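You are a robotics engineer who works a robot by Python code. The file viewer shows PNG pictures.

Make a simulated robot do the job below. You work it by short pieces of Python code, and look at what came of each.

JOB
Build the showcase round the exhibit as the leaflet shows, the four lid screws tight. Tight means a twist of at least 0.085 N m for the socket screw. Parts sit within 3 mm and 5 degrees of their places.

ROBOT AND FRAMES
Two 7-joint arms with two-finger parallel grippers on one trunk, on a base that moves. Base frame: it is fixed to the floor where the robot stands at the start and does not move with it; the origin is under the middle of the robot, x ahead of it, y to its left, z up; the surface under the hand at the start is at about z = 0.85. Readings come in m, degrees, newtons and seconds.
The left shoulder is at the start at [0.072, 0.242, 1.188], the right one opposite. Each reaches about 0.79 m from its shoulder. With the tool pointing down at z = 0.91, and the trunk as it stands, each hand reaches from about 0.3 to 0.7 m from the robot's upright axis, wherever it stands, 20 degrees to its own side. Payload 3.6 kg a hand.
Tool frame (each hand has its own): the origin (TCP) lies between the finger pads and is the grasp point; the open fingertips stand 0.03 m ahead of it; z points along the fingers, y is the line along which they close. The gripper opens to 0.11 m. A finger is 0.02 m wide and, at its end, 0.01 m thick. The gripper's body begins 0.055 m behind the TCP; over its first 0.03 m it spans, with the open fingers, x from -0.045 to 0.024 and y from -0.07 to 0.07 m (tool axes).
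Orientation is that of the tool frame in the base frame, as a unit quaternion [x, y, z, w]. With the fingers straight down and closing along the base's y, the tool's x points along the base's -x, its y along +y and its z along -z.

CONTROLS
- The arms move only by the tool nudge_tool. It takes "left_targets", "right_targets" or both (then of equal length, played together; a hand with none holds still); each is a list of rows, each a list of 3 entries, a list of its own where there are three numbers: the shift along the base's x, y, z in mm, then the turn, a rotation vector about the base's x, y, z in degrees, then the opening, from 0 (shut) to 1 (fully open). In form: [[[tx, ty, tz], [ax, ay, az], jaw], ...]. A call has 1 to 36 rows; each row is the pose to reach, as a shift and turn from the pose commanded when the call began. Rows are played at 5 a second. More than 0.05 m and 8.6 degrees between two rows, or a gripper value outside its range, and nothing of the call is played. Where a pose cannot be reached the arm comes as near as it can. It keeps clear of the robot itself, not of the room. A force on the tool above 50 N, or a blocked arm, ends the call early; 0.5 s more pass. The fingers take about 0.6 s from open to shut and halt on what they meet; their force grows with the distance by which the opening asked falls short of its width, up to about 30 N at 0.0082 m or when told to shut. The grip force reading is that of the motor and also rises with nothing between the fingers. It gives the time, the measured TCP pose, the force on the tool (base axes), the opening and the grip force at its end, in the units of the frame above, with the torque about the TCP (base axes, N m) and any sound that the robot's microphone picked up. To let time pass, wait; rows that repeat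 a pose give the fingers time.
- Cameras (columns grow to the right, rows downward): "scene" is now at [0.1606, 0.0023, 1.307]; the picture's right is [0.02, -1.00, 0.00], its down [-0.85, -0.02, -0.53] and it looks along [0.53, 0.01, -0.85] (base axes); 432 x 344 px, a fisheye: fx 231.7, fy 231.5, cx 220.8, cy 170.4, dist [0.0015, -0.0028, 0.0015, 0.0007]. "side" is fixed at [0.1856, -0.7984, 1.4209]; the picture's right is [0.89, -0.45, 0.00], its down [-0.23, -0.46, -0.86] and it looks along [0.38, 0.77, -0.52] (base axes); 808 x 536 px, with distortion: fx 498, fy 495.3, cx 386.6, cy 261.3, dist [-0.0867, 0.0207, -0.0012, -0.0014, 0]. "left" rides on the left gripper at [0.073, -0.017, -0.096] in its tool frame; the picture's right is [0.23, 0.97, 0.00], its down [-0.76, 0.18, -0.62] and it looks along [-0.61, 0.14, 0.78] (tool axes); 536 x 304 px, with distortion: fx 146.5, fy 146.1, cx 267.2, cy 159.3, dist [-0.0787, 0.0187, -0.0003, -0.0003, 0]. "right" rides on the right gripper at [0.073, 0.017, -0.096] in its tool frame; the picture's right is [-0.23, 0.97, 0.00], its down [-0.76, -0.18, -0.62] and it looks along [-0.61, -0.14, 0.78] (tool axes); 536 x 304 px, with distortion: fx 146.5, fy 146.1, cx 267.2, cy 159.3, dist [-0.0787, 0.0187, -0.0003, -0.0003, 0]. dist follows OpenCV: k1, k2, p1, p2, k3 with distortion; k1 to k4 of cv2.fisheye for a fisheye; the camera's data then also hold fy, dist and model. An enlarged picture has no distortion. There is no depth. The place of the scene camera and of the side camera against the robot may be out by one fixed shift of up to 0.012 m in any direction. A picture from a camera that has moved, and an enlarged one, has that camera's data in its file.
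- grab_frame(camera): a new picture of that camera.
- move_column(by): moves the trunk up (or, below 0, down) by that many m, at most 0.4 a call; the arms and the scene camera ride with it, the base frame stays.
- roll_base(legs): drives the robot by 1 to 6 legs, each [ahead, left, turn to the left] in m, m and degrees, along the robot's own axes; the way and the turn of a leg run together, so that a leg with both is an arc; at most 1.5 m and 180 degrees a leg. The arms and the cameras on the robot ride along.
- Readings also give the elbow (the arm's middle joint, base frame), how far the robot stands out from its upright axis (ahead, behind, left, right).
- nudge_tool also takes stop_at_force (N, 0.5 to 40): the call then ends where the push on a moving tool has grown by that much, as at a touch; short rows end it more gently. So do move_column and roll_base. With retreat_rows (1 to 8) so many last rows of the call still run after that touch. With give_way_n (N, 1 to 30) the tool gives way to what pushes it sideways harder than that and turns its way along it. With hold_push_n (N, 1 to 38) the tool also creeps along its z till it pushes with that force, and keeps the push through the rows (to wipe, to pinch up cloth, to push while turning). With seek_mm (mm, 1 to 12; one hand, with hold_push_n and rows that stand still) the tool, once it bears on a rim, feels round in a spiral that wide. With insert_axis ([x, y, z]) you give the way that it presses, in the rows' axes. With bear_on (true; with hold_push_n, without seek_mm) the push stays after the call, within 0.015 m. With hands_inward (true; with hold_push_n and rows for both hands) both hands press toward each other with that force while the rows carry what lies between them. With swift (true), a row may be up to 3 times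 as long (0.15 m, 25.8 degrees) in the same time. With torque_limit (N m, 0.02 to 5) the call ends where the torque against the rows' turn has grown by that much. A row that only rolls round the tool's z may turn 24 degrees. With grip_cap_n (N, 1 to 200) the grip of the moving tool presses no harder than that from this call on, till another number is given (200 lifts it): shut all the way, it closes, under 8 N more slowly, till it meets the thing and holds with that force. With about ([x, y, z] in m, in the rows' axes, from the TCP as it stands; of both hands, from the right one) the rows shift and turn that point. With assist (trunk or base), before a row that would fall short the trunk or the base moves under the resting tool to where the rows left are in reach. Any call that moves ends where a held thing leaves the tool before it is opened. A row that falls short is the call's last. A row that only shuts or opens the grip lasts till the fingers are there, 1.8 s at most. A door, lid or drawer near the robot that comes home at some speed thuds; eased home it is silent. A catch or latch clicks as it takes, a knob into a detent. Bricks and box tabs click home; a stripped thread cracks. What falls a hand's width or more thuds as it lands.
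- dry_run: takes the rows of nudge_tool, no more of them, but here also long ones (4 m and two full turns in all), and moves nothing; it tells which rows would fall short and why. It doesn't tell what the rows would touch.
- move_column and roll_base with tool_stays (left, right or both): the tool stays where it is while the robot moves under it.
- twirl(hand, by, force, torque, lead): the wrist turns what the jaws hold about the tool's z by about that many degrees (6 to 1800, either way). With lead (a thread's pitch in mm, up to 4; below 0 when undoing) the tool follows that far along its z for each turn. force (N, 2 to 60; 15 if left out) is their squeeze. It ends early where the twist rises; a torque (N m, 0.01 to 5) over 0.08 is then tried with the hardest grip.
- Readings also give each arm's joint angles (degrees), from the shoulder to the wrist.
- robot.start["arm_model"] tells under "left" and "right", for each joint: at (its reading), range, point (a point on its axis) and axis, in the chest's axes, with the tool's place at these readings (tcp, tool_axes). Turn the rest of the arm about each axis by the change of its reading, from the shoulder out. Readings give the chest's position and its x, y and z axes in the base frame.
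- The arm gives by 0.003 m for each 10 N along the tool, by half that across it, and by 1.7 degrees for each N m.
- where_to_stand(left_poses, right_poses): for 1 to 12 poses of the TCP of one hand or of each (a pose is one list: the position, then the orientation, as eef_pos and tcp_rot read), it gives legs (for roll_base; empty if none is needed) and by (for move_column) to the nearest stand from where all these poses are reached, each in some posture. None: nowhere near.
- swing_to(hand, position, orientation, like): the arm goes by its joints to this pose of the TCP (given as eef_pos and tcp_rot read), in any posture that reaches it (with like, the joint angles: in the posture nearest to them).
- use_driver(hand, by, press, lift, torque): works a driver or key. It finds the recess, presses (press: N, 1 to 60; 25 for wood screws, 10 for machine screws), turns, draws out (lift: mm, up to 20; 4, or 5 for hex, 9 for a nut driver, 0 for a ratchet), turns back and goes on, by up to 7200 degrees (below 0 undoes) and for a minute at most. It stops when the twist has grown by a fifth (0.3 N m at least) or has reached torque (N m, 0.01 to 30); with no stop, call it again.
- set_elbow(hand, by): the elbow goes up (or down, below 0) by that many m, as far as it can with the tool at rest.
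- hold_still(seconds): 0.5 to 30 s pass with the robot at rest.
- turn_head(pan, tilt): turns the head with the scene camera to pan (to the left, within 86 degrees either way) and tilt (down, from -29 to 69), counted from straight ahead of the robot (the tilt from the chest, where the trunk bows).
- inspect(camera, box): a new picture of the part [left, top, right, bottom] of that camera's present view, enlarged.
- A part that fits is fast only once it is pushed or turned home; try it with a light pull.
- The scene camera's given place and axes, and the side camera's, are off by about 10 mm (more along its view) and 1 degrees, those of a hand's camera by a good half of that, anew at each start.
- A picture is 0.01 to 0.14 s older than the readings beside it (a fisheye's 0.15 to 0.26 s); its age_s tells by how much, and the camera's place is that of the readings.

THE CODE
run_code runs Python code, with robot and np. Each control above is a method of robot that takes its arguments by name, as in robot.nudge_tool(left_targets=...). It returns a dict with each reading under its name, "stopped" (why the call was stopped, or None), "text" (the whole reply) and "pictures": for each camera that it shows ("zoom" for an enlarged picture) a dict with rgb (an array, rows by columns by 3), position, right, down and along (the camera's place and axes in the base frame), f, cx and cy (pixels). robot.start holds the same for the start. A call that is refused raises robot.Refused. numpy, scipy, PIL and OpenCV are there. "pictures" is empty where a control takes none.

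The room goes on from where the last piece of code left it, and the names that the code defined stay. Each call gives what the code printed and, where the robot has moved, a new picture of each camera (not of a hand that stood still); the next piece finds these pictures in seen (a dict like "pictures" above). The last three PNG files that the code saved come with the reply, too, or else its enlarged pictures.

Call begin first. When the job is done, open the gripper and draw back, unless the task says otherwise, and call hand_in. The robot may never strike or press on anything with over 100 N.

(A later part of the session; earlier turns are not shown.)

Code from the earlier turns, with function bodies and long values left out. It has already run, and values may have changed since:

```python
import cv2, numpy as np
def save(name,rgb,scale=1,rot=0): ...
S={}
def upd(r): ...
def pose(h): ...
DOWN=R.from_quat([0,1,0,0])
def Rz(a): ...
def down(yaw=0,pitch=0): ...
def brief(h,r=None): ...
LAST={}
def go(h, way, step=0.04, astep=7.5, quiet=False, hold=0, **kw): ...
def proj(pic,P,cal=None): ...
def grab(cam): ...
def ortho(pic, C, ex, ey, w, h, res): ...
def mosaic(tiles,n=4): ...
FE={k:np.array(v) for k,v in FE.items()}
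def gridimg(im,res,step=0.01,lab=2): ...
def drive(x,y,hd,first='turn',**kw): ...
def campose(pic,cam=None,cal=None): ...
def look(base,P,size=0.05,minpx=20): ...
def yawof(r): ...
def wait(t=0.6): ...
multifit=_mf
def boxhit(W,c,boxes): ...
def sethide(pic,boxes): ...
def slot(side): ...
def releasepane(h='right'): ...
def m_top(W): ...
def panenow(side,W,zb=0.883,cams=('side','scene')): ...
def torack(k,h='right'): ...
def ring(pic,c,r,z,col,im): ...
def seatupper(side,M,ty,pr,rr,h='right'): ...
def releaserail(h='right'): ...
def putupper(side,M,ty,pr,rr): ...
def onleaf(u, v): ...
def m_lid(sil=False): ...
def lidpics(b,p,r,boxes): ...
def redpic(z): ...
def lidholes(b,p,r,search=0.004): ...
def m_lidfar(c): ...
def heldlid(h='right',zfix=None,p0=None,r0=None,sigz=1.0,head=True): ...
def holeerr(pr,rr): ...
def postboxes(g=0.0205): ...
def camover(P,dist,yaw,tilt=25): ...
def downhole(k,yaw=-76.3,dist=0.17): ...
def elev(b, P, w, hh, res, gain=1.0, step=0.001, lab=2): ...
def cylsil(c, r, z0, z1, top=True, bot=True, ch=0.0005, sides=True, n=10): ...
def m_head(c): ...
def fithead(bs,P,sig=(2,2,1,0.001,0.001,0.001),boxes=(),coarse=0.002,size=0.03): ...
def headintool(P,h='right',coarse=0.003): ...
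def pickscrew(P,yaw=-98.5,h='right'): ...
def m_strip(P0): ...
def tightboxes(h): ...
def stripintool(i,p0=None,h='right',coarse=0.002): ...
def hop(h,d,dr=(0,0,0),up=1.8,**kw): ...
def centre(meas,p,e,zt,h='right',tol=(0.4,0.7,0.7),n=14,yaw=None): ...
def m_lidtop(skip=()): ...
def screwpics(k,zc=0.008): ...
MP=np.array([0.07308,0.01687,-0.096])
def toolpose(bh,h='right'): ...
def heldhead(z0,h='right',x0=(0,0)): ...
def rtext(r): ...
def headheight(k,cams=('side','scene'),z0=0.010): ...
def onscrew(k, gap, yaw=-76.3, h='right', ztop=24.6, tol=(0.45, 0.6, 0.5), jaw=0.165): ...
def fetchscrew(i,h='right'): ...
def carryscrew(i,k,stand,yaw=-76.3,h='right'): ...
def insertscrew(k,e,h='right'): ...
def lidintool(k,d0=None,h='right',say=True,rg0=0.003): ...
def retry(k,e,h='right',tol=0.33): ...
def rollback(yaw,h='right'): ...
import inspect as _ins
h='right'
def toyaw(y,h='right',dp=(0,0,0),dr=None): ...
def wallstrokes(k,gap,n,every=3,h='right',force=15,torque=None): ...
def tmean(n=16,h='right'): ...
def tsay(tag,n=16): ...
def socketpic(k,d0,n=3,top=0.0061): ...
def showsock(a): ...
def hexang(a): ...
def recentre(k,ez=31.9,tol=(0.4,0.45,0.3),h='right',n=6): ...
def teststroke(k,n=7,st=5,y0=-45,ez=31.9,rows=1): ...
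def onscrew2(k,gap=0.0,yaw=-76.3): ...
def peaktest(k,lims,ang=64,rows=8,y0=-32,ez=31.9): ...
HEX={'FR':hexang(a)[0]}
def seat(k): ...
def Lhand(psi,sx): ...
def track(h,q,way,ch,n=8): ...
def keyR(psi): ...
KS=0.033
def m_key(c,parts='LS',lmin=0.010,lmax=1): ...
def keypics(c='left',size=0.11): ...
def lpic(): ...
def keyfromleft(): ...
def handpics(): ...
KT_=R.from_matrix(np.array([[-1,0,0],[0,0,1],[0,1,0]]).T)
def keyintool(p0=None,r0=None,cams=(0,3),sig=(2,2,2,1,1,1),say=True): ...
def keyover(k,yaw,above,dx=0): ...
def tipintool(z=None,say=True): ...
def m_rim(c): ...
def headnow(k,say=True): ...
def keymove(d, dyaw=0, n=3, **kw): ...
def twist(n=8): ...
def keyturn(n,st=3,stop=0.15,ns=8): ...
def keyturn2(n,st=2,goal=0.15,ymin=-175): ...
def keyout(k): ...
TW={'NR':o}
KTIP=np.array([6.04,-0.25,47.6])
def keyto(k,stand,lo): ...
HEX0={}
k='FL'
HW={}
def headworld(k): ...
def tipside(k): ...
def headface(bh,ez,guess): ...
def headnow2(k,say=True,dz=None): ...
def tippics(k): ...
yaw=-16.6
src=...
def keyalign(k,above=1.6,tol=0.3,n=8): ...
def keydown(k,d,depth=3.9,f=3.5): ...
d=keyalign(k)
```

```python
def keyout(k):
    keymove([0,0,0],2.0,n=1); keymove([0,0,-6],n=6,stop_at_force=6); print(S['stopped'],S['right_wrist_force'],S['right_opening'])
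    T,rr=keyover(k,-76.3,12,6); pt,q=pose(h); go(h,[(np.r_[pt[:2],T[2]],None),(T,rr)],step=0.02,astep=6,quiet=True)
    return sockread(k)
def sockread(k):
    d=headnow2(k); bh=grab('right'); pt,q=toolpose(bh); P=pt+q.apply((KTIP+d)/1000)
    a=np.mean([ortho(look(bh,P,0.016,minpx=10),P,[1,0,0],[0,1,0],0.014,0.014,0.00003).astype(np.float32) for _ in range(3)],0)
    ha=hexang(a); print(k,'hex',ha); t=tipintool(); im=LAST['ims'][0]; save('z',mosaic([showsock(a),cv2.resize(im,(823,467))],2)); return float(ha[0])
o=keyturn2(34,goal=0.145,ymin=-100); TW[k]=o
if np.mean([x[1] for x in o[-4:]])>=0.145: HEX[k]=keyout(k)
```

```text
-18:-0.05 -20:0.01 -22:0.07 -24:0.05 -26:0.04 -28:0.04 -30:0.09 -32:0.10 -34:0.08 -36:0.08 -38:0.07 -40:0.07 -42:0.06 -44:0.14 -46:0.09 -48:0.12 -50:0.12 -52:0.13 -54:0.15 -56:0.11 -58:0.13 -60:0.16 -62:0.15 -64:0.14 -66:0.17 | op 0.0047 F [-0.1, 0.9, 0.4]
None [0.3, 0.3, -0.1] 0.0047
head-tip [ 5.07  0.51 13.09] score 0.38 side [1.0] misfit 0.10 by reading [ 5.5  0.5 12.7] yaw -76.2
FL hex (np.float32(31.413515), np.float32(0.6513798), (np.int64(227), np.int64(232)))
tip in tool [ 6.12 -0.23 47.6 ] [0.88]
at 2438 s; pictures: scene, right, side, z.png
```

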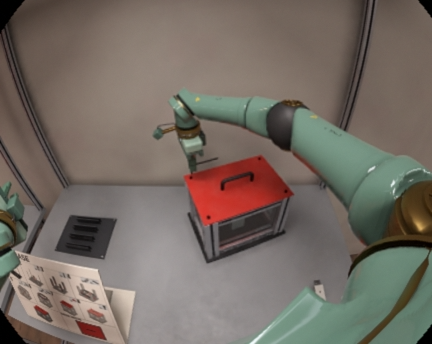

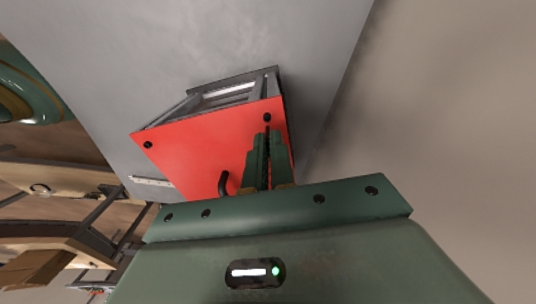

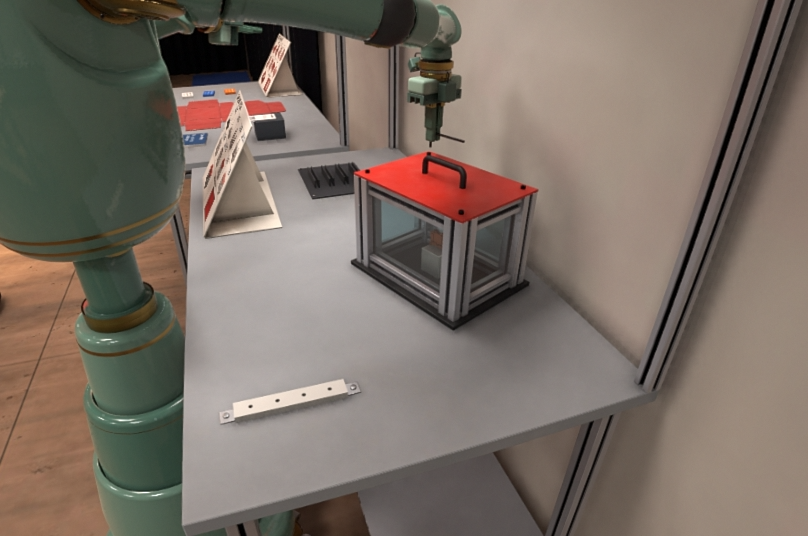

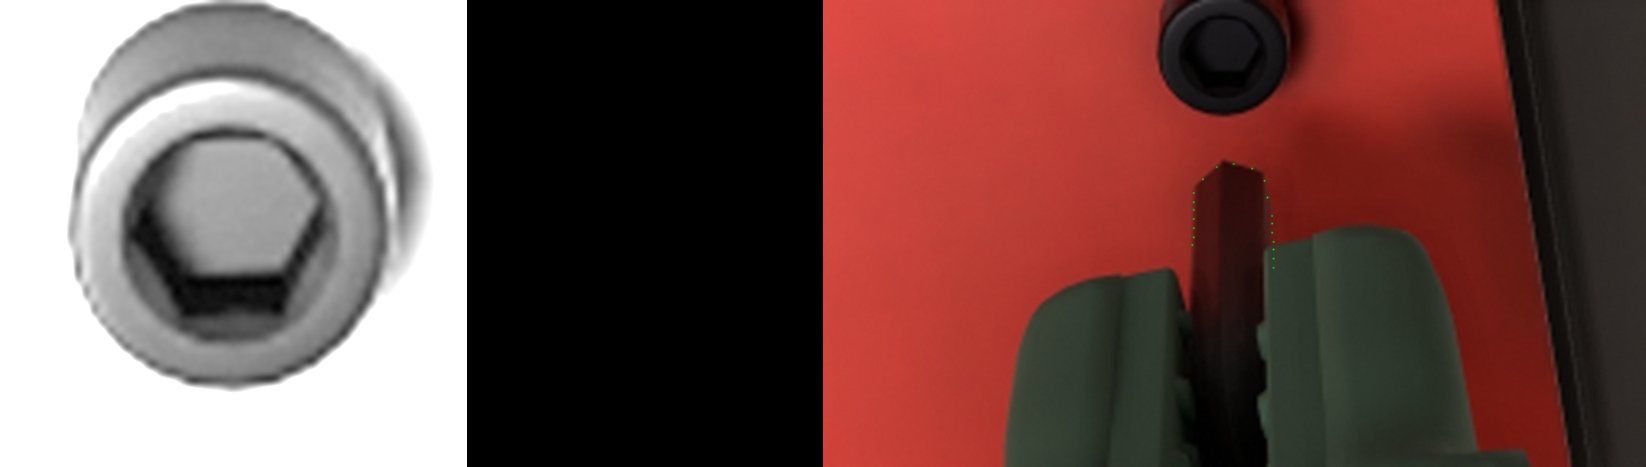

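```python
def keyto(k,stand,lo):
    pt,q=pose(h); go(h,[(np.r_[pt[:2],1.19],None),((0.62,-0.06,1.19),down(-76.3))],step=0.03,quiet=True); headworld(k)
    drive(*stand); upd(robot.turn_head(pan=-stand[2]-8,tilt=42))
    T,rr=keyover(k,-76.3,12,6); go(h,[(np.r_[T[:2],1.19],rr),(T,rr)],step=0.025); print(S['right_joint angles'],rtext(LAST['r']),HW[k])
    ha=sockread(k); HEX0[k]=ha; yaw=lo+(ha-30-lo)%60; print('yaw',yaw); return yaw
def keyin(k,yaw):
    d=headnow2(k); keymove(d*[1,1,0]+[0,0,d[2]-7],0,n=3); dy=yaw-yawof(pose(h)[1]*DOWN.inv()); keymove([0,0,0],dy,n=int(abs(dy)/7)+1,stop_at_force=3); d=headnow2(k)
    keymove(d-[0,0,2.2],yaw-yawof(pose(h)[1]*DOWN.inv()),n=4,stop_at_force=2.5); d=keyalign(k)
    if np.abs(d[:2]).max()>0.55: print('not aligned'); tippics(k); return None
    dz=keydown(k,d); tippics(k); return dz
k='NL'; yaw=keyto(k,(0.072,0.08,28),-105)
```

```text
base [0.0784, 0.0792, 27.6] None
right p [0.5745 0.0563 1.1329] z [ 0.002  0.006 -1.   ] yaw -76.4 F [-0.2, 0.1, -0.3] T [0.03, -0.02, -0.01] op 0.0047 gf 29.8 stop None
[71.0, 50.2, -83.1, 102.8, -135.6, 101.3, -54.8] [] [0.57126012 0.06788186 1.07195722]
head-tip [ 6.49  0.24 12.79] score 0.40 side [1.0] misfit 0.21 by reading [ 5.7 -0.4 13.4] yaw -76.4
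NL hex (np.float32(12.264053), np.float32(0.73251927), (np.int64(226), np.int64(234)))
tip in tool [ 6.1  -0.36 47.6 ] [0.86]
yaw -77.73594665527344
at 2445 s; pictures: scene, right, left, side, z.png
```

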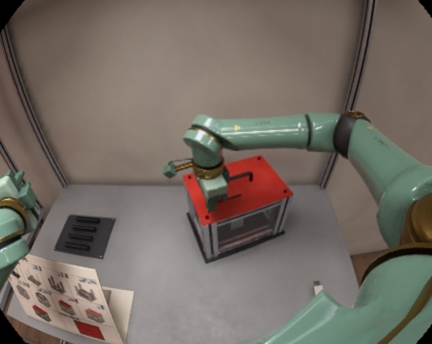

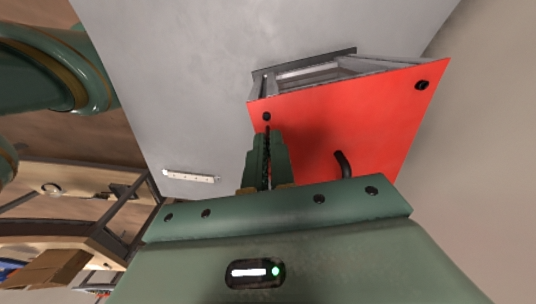

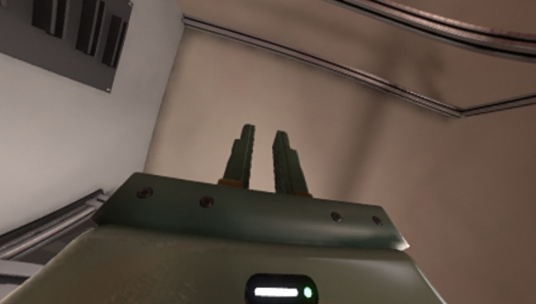

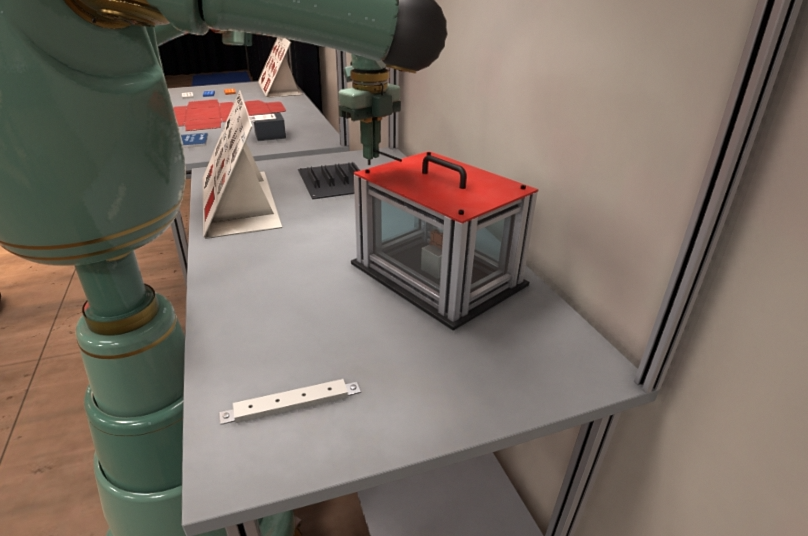

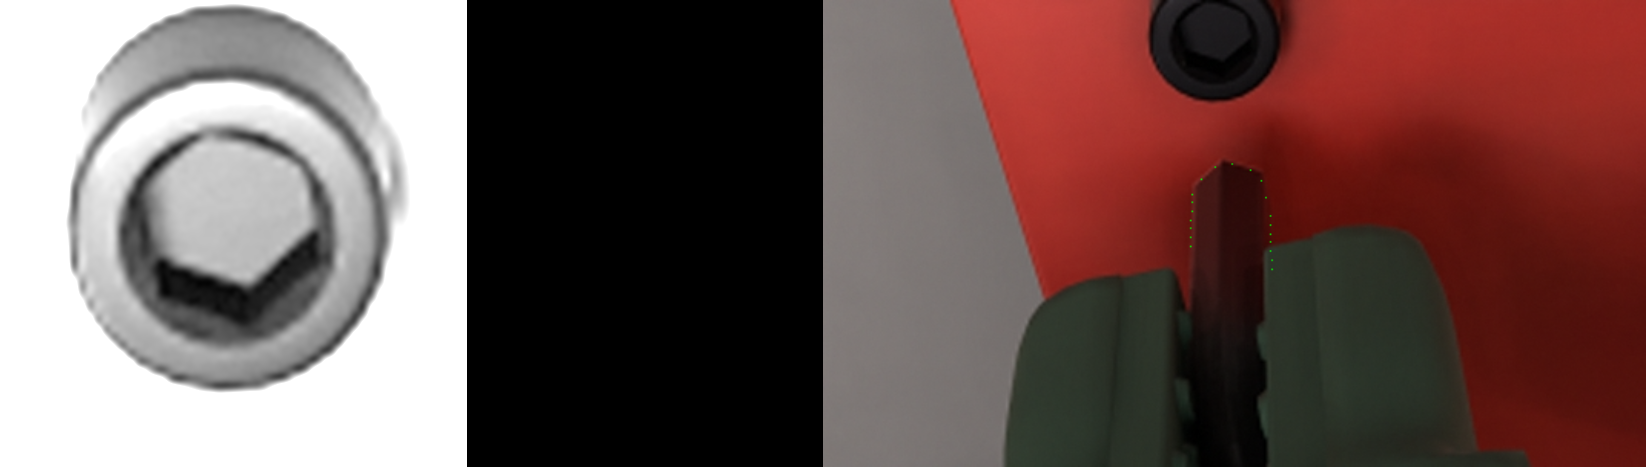

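```python
dz=keyin(k,yaw)
if dz is not None and dz<-2.7:
    o=keyturn2(34,goal=0.145,ymin=-150); TW[k]=o; tippics(k)
    if np.mean([x[1] for x in o[-4:]])>=0.145: HEX[k]=keyout(k)
```

```text
head-tip [ 6.45  0.2  12.77] score 0.41 side [1.0] misfit 0.20 by reading [ 5.7 -0.4 13.4] yaw -76.4
head-tip [ 0.33 -0.07  7.16] score 0.37 side [1.0] misfit 0.06 by reading [0.5 1.1 8.1] yaw -77.7
head-tip [-0.4  -0.16  2.41] score 0.35 side [1.0] misfit 0.13 by reading [-1.  -0.2  2. ] yaw -77.7
head-tip [ 0.67 -0.02  0.51] score 0.33 side [1.0] misfit -0.27 by reading [-0.6  0.3  1.2] yaw -77.7
head-tip [0.22 0.25 1.64] score 0.34 side [1.0] misfit -0.08 by reading [-1.   0.5  1.6] yaw -77.7
stop F [-0.75, 0.14, 0.45] in by 1.36 (from the readings)
head-tip [ 0.04 -0.4  -1.36] score 0.32 side None misfit nan by reading [ 0.2 -1.3 -1.4] yaw -77.7
at 2453 s; pictures: scene, right, side, z.png
```

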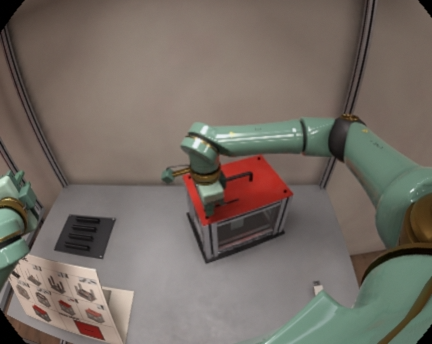

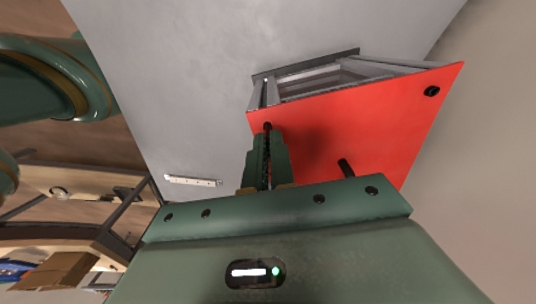

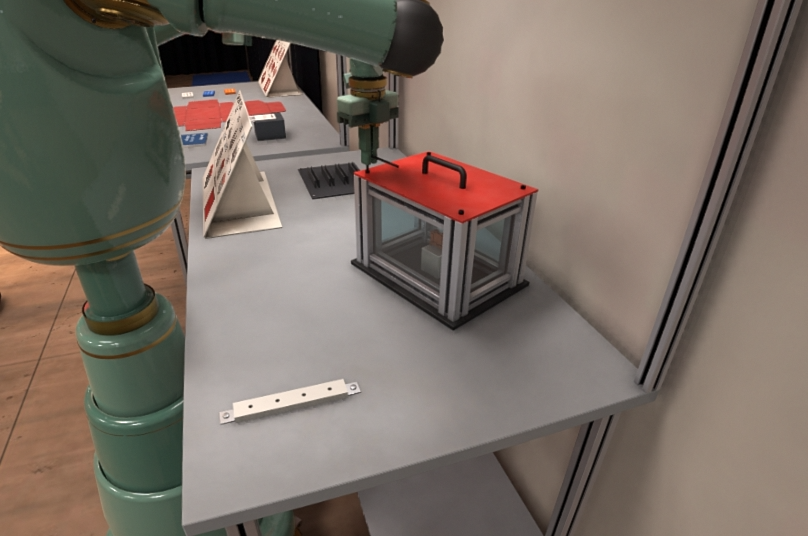

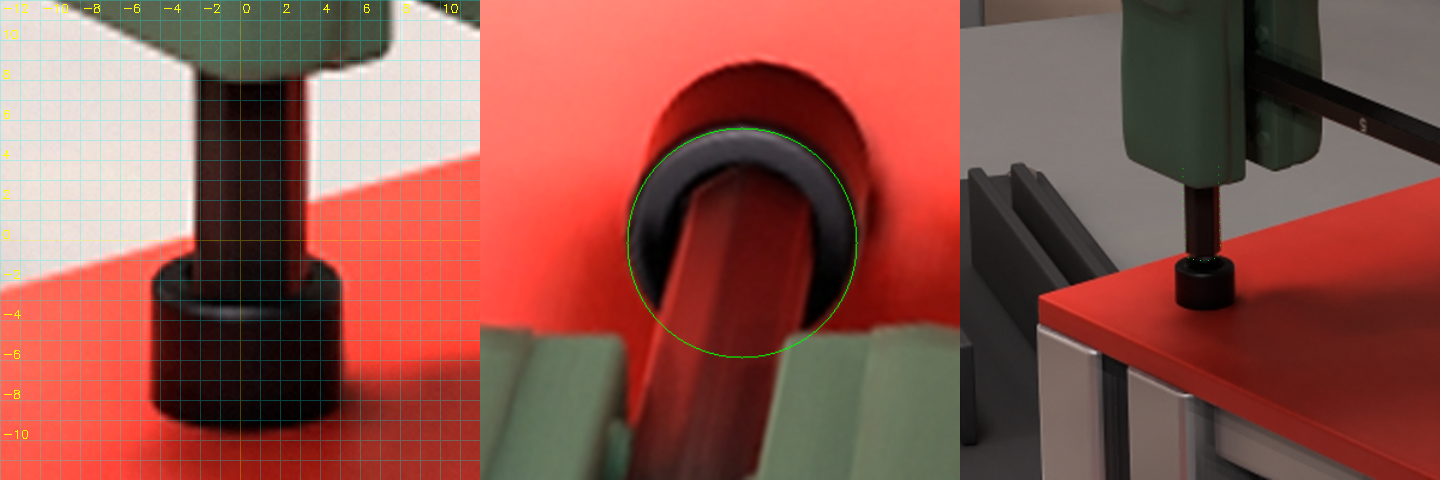

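```python
z0=pose(h)[0][2]; keymove([0.0,-0.35,-0.2],n=2); keymove([0,0,3.2],n=10,stop_at_force=5); print(S['stopped']); wait(0.6); print(S['right_mean force'],(z0-pose(h)[0][2])*1000)
d0,e=lidintool(k,np.zeros(3)); print('depth by lid',KTIP[2]+6.1-e[2]); headnow2(k,dz=-3.3); tippics(k)
```

```text
None
[0.52, -0.01, 0.45] 2.5000000000001688
hole in tool [ 5.51  0.48 50.11] axis [-0.09  0.13] n 47 in 1.00
depth by lid 3.5941444802736555
head-tip [-0.14  0.08 -3.3 ] score 0.32 side None misfit nan by reading [-1.7  0.8 -4. ] yaw -77.7
at 2457 s; pictures: scene, side, z.png
```

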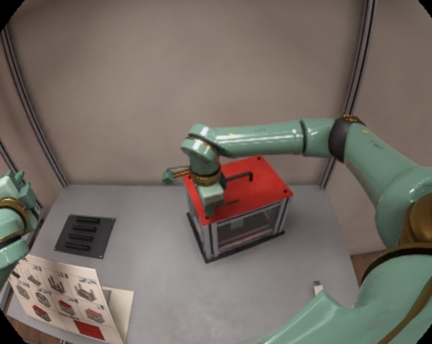

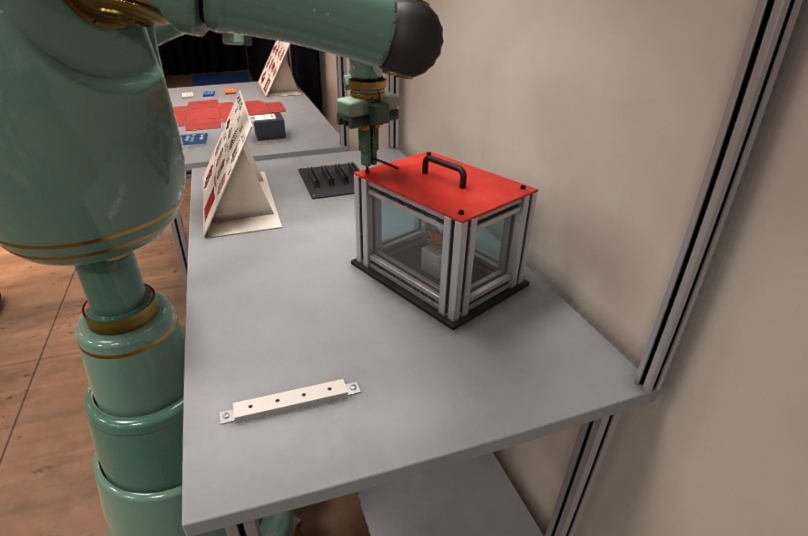

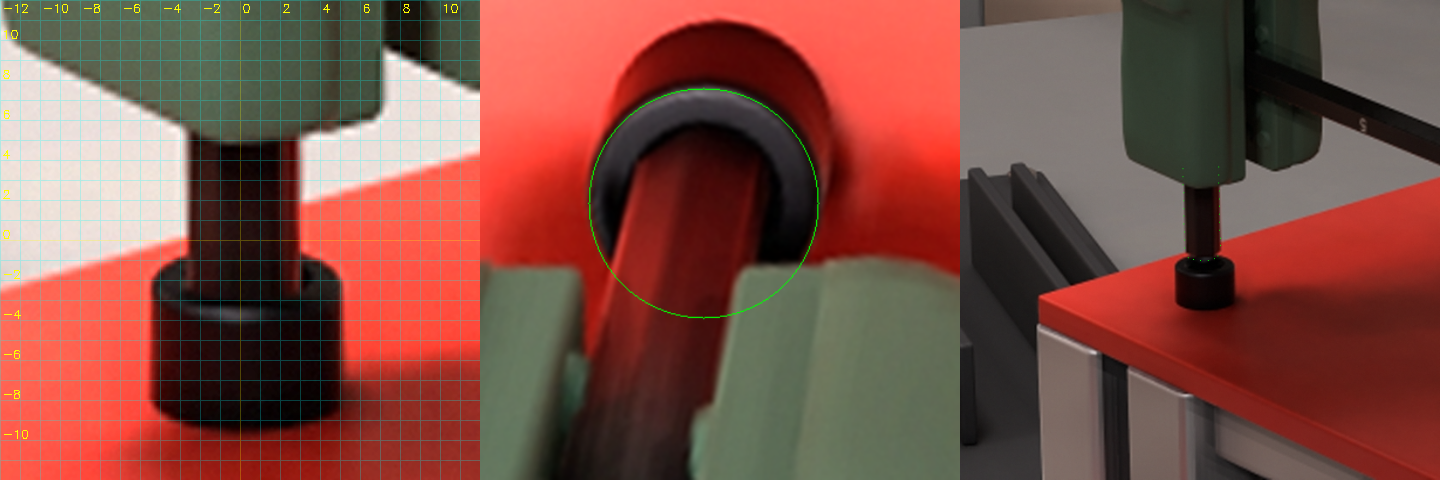

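```python
o=keyturn2(34,goal=0.148,ymin=-150); TW[k]=o; tippics(k)
if np.mean([x[1] for x in o[-4:]])>=0.145: HEX[k]=keyout(k)
```

```text
-80:-0.00 -82:-0.00 -84:0.02 -86:0.01 -88:0.07 -90:0.05 -91:0.06 -94:0.05 -96:0.14 -97:0.09 -99:0.09 -101:0.07 -103:0.08 -106:0.07 -107:0.08 -109:0.10 -111:0.11 -114:0.08 -115:0.12 -117:0.15 -119:0.17 -121:0.13 -123:0.17 | op 0.0047 F [1.4, -1.6, 1.1]
None [0.8, 0.0, 0.1] 0.0047
head-tip [ 6.2   1.31 13.73] score 0.39 side [1.0] misfit 0.17 by reading [ 5.5  1.2 14. ] yaw -76.4
NL hex (np.float32(34.4433), np.float32(0.7570938), (np.int64(227), np.int64(233)))
tip in tool [ 6.14 -0.34 47.6 ] [0.88]
at 2471 s; pictures: scene, right, side, z.png
```

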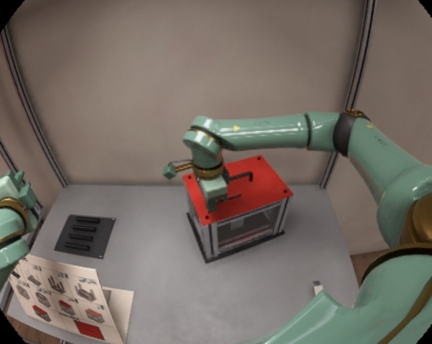

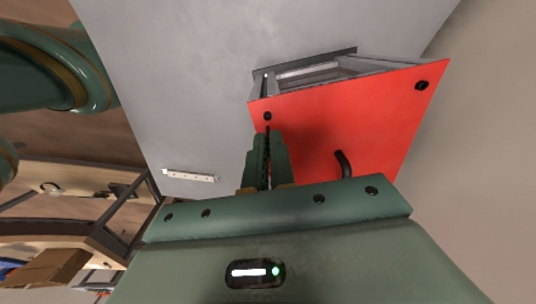

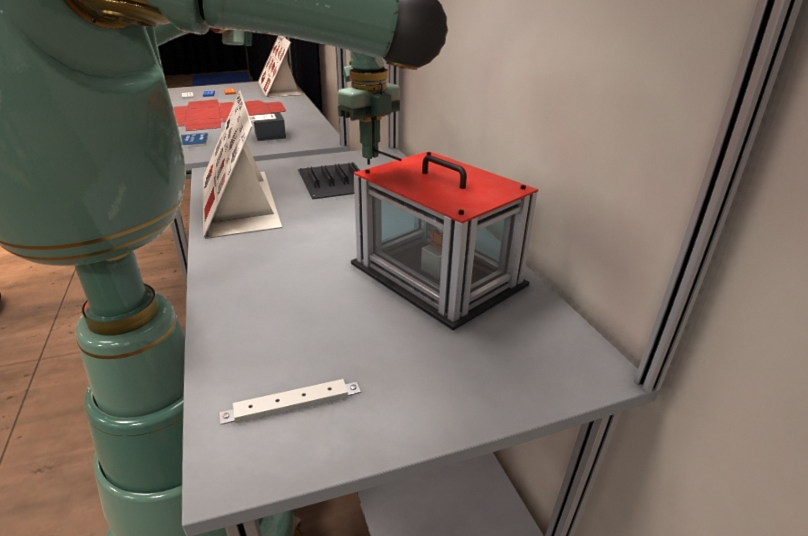

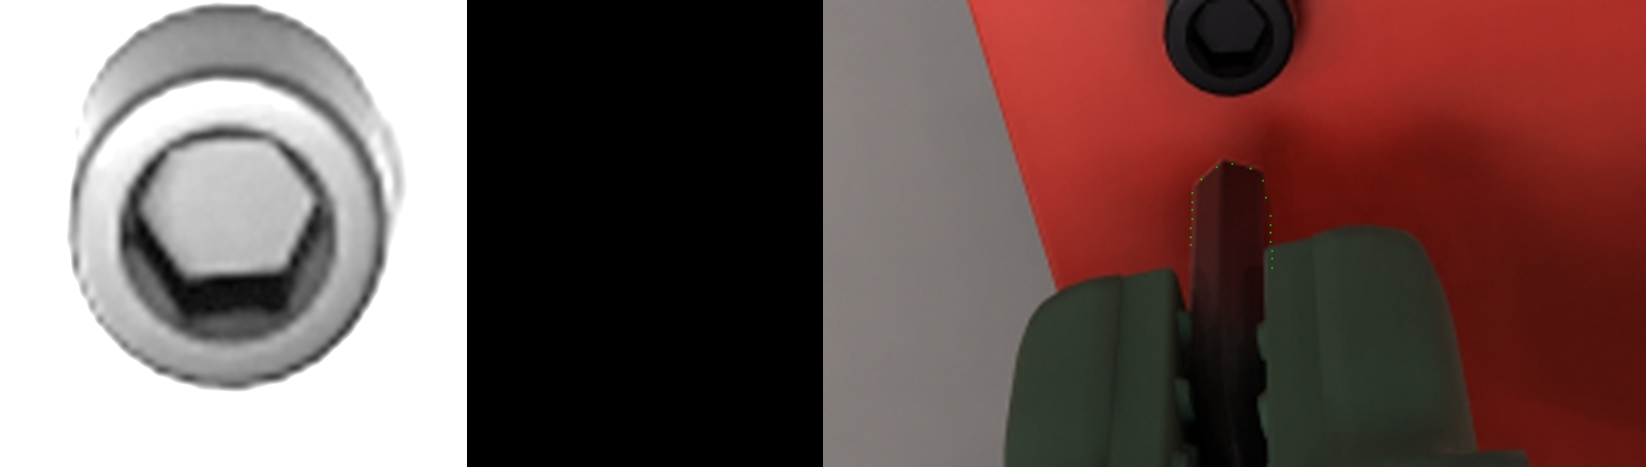

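```python
k='FR'; yaw=keyto(k,(0.066,0.04,32),-100)
dz=keyin(k,yaw+1.5); brief(h)
```

```text
base [0.0623, 0.0367, 32.2] None
right p [ 0.7971 -0.1456  1.1325] z [-0.003  0.002 -1.   ] yaw -76.0 F [-0.2, 0.0, 0.4] T [-0.01, 0.0, 0.02] op 0.0047 gf 30.4 stop None
[77.2, 45.8, -84.7, 31.0, -119.6, 95.1, -115.6] [] [ 0.79573833 -0.1348058   1.07186869]
head-tip [ 5.9   1.18 12.74] score 0.37 side [1.0] misfit -0.35 by reading [ 4.6  1.7 13.1] yaw -76.0
FR hex (np.float32(9.471296), np.float32(0.6730848), (np.int64(230), np.int64(235)))
tip in tool [ 6.22 -0.28 47.6 ] [0.89]
yaw -80.5287036895752
head-tip [ 5.85  1.18 12.78] score 0.35 side [1.0] misfit -0.31 by reading [ 4.6  1.7 13.1] yaw -76.0
head-tip [-0.5  -0.78  7.03] score 0.35 side [1.0] misfit -0.16 by reading [-1.   0.8  5.9] yaw -79.1
head-tip [-0.41  0.28  0.3 ] score 0.30 side [1.0] misfit -0.47 by reading [-1.9  0.9  0.1] yaw -79.1
head-tip [-1.29 -0.27  2.63] score 0.31 side [1.0] misfit -0.14 by reading [-2.1 -0.1  2.7] yaw -79.1
head-tip [ 0.1  -0.53  2.18] score 0.35 side [0.95] misfit -0.18 by reading [-1.4  0.   2.5] yaw -79.0
head-tip [-0.   -0.07  1.7 ] score 0.32 side [1.0] misfit -0.40 by reading [-1.1  0.2  2.5] yaw -79.1
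stop F [0.9, -0.18, 0.46] in by 2.00 (from the readings)
head-tip [ 0.46  0.16 -2.  ] score 0.31 side None misfit nan by reading [ 0.1 -0.2 -1.1] yaw -79.1
right p [ 0.7975 -0.1409  1.1183] z [-0.003  0.003 -1.   ] yaw -79.1 F [0.5, 0.3, 0.6] T [0.03, 0.01, 0.0] op 0.0047 gf 30.2 stop None
at 2488 s; pictures: scene, right, left, side, z.png
```

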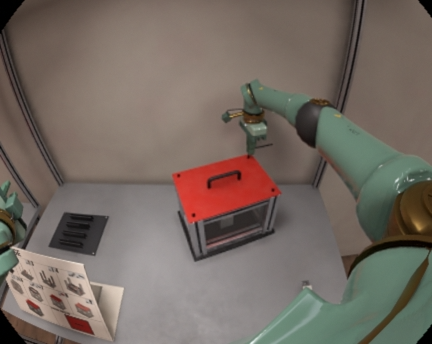

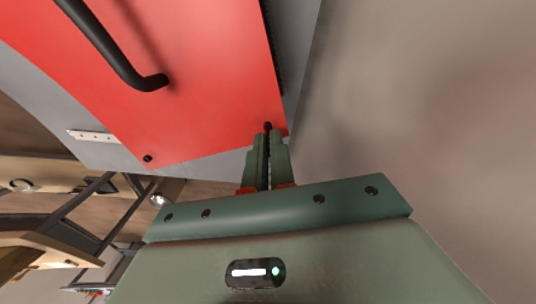

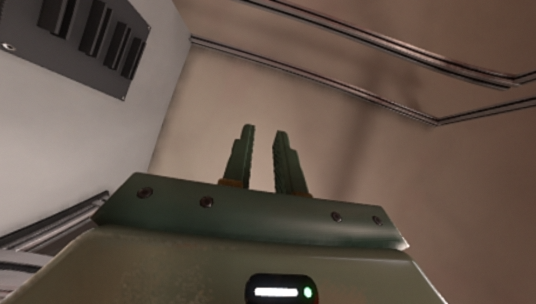

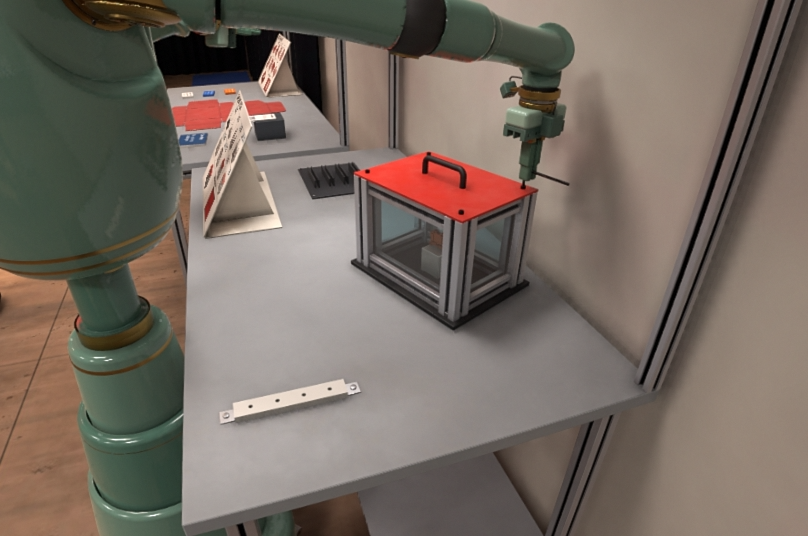

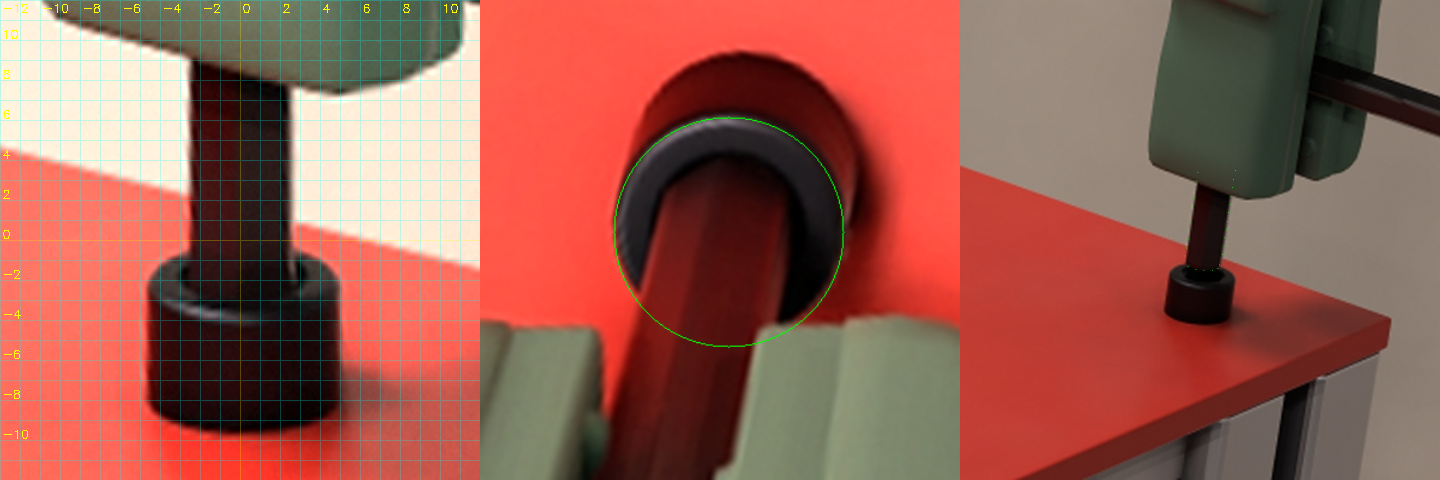

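```python
d0,e=lidintool(k,np.zeros(3)); dep=KTIP[2]+6.1-e[2]; print('depth by lid',dep)
keymove([0.0,0.3,-0.2],-2,n=2); keymove([0,0,4.0-dep],n=10,stop_at_force=5); print(S['stopped']); wait(0.6); print(S['right_mean force'])
d0,e=lidintool(k,np.zeros(3)); dep=KTIP[2]+6.1-e[2]; print('depth by lid',dep); headnow2(k,dz=-dep); tippics(k)
if dep>3.0:
    o=keyturn2(20,goal=0.148,ymin=-110.5); TW[k]=o; tippics(k)
```

```text
hole in tool [ 6.38  0.68 52.34] axis [-0.08  0.11] n 46 in 1.00
depth by lid 1.363878259342492
None
[-0.46, -0.64, 0.83]
hole in tool [ 6.29  0.51 49.91] axis [0.01 0.12] n 47 in 1.00
depth by lid 3.790336589235217
head-tip [ 0.13 -0.14 -3.79] score 0.30 side None misfit nan by reading [-1.1 -0.5 -5.3] yaw -80.9
end of the window
-83:-0.00 -85:-0.01 -87:-0.00 -89:0.02 -91:0.10 -93:0.09 -95:0.07 -97:0.09 -99:0.06 -101:0.10 -103:0.10 -105:0.10 -107:0.11 -109:0.12 | op 0.0047 F [0.9, -0.8, -1.0]
at 2499 s; pictures: scene, right, side, z.png
```

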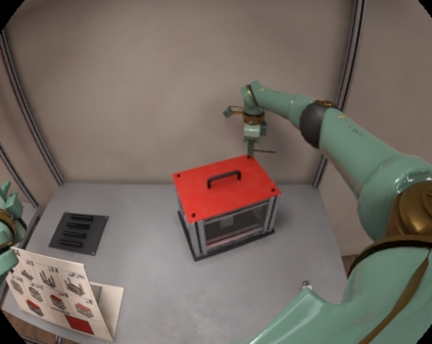

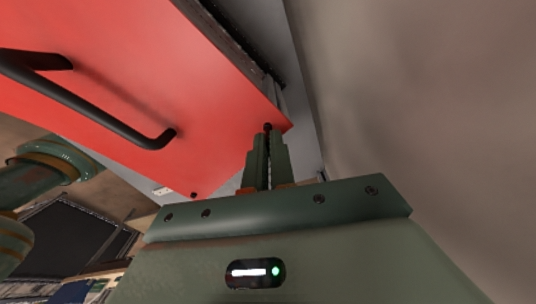

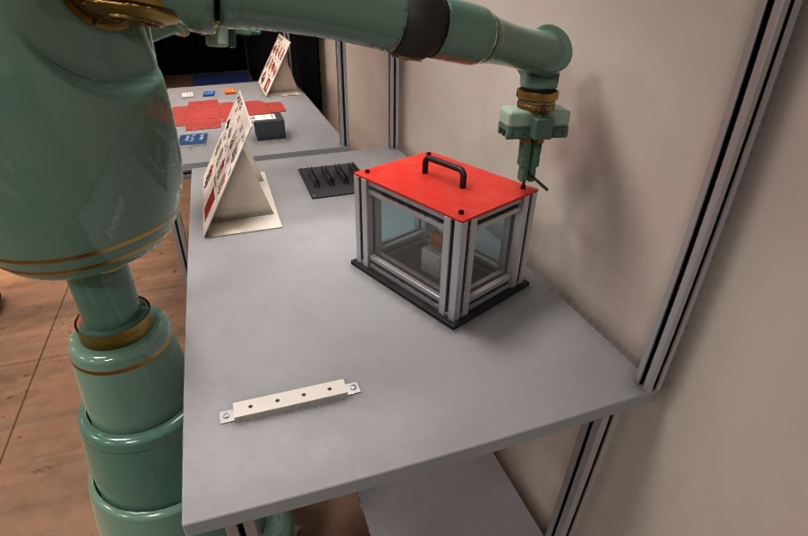

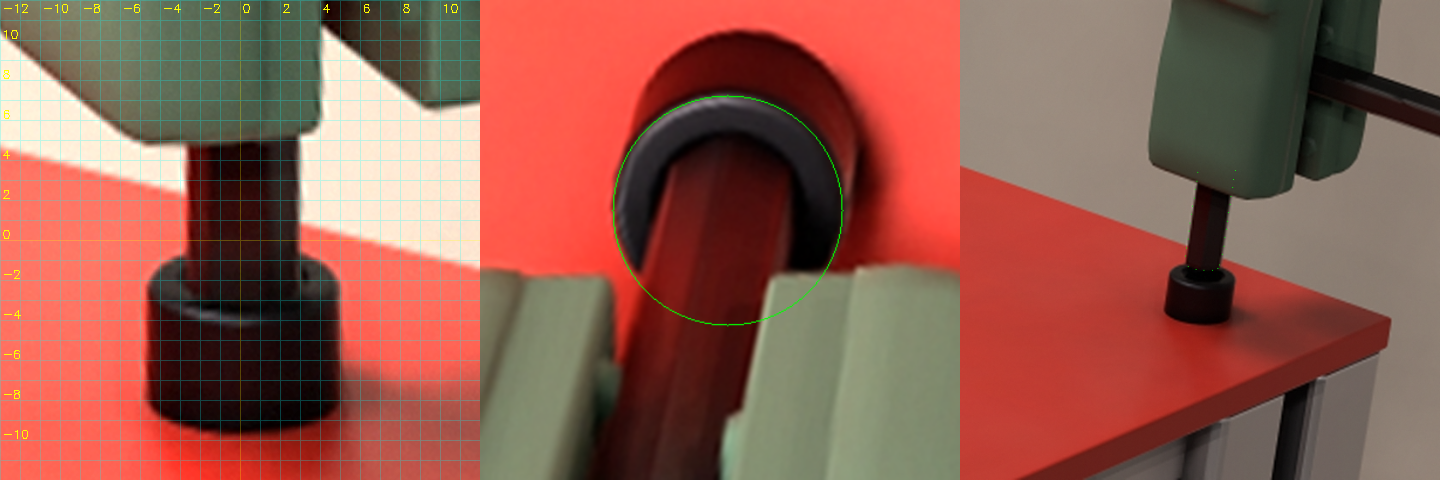

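```python
bh=grab('right'); c,Rc=campose(bh); b=grab('scene'); s=grab('side')
def boxsegs(c,Rc,hs):
    V=np.array([[i,j,k_] for i in(-1,1) for j in(-1,1) for k_ in(-1,1)])*hs; W=c+V@Rc.T
    return W,[(a,b_) for a in range(8) for b_ in range(a) if (np.abs(V[a]-V[b_])>0).sum()==1]
W,E=boxsegs(c-Rc[:,2]*0.0125,Rc,np.array([0.018,0.018,0.0125])); z=look(b,c,0.13); im=np.ascontiguousarray(z['rgb']).copy(); im=cv2.resize(im,None,fx=2,fy=2); uv=proj(z,W)*2
for a,b_ in E: cv2.line(im,tuple(int(x) for x in uv[a]),tuple(int(x) for x in uv[b_]),(0,255,0),1)
print('clear to wall',((0.895+0.14*W[:,1]-W[:,0])*0.99).min())
P=np.array([0.876,-0.13,0.85]); o_=ortho(look(bh,P,0.16),P,[1,0,0],[0,1,0],0.12,0.14,0.0002)
save('z',mosaic([im,gridimg(np.clip(o_*1.6,0,255).astype(np.uint8),0.0002,0.01,1)],2))
```

```text
clear to wall 0.021383239048420266
at 2499 s; pictures: z.png
```

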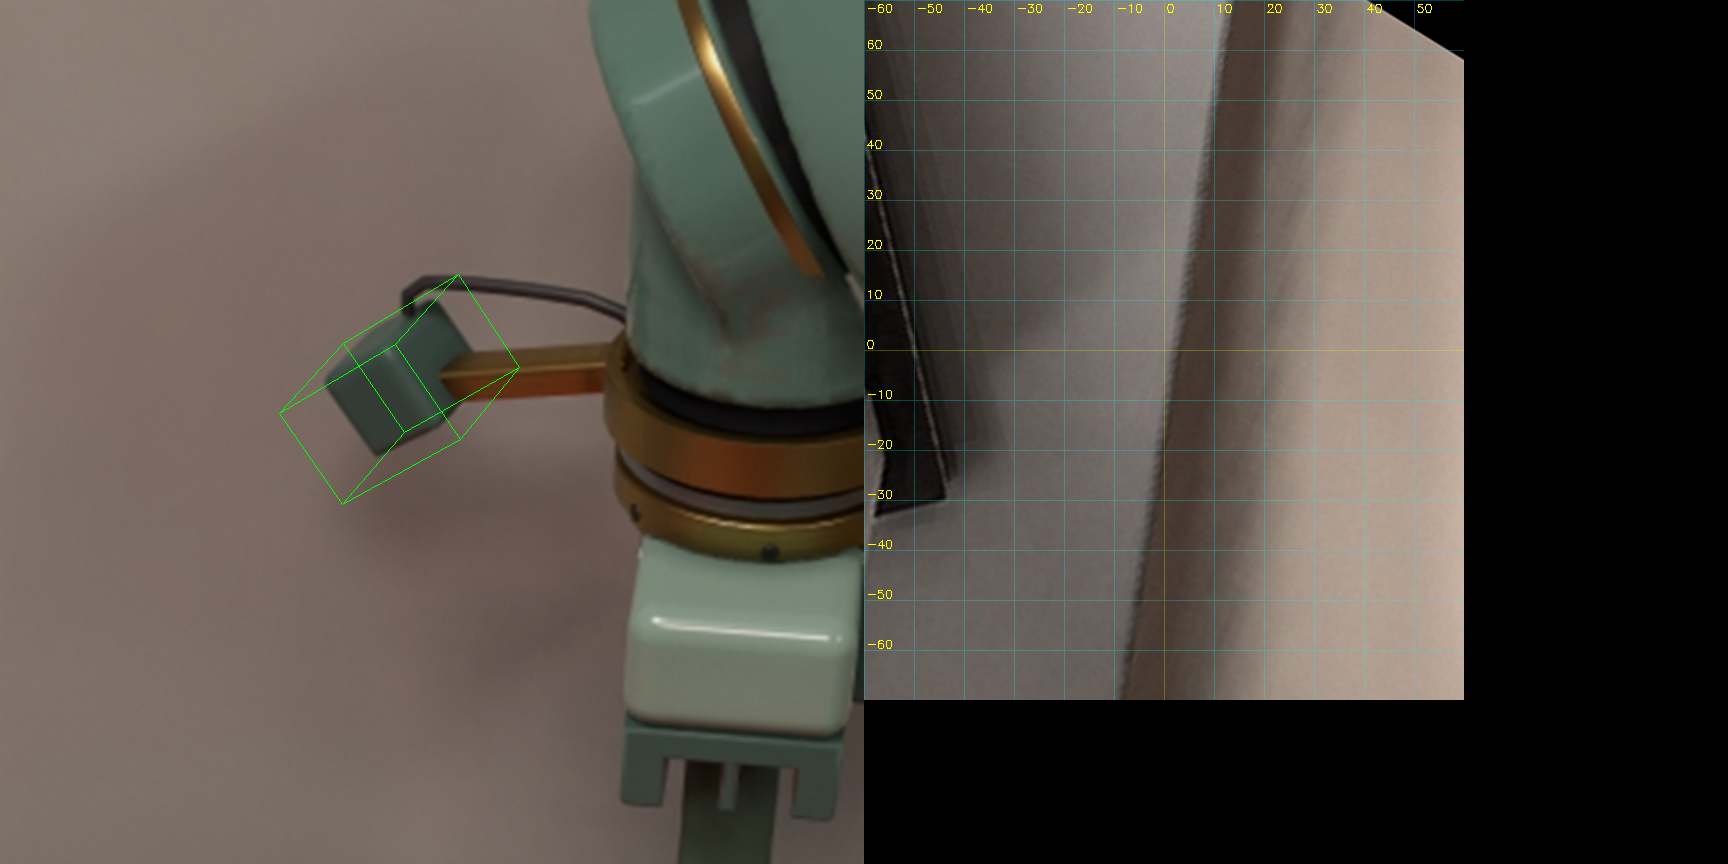

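```python
o2=keyturn2(9,goal=0.15,ymin=-127.5); TW[k]=TW[k]+o2; print(np.mean([x[1] for x in o2[-4:]])); brief(h)
bh=grab('right'); c,Rc=campose(bh); W,E=boxsegs(c-Rc[:,2]*0.0125,Rc,np.array([0.012,0.012,0.0125])); print('clear to the bench edge',((0.895+0.14*W[:,1]-W[:,0])*0.99).min())
keymove([0,0,0],2.0,n=1); keymove([0,0,-6],n=6,stop_at_force=6); print(S['stopped'],S['right_wrist_force'],S['right_opening'])
T,rr=keyover(k,-76.3,12,6); pt,q=pose(h); go(h,[(np.r_[pt[:2],T[2]],None),(T,rr)],step=0.02,astep=6,quiet=True); HEX[k]=sockread(k); print(HEX0,HEX)
```

```text
-111:0.11 -113:0.10 -115:0.13 -116:0.13 -119:0.13 -121:0.14 -123:0.17 -125:0.19 | op 0.0047 F [1.0, -1.0, -0.5]
0.15509556988444023
right p [ 0.7926 -0.1403  1.1159] z [-0.001  0.002 -1.   ] yaw -124.7 F [1.0, -1.0, -0.5] T [-0.05, -0.03, 0.18] op 0.0047 gf 29.8 stop None
clear to the bench edge 0.009011827852960503
None [0.7, 0.1, -0.6] 0.0047
head-tip [ 5.86  1.02 13.73] score 0.36 side [1.0] misfit -0.18 by reading [ 4.7  1.1 13.7] yaw -76.5
FR hex (np.float32(33.408638), np.float32(0.6672089), (np.int64(226), np.int64(235)))
tip in tool [ 6.22 -0.21 47.6 ] [0.89]
{'FL': np.float32(13.363937), 'NL': 12.264053344726562, 'FR': 9.471296310424805} {'FR': 33.40863800048828, 'NR': np.float32(27.86258), 'FL': 31.413515090942383, 'NL': 34.44329833984375}
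at 2507 s; pictures: scene, right, side, z.png
```

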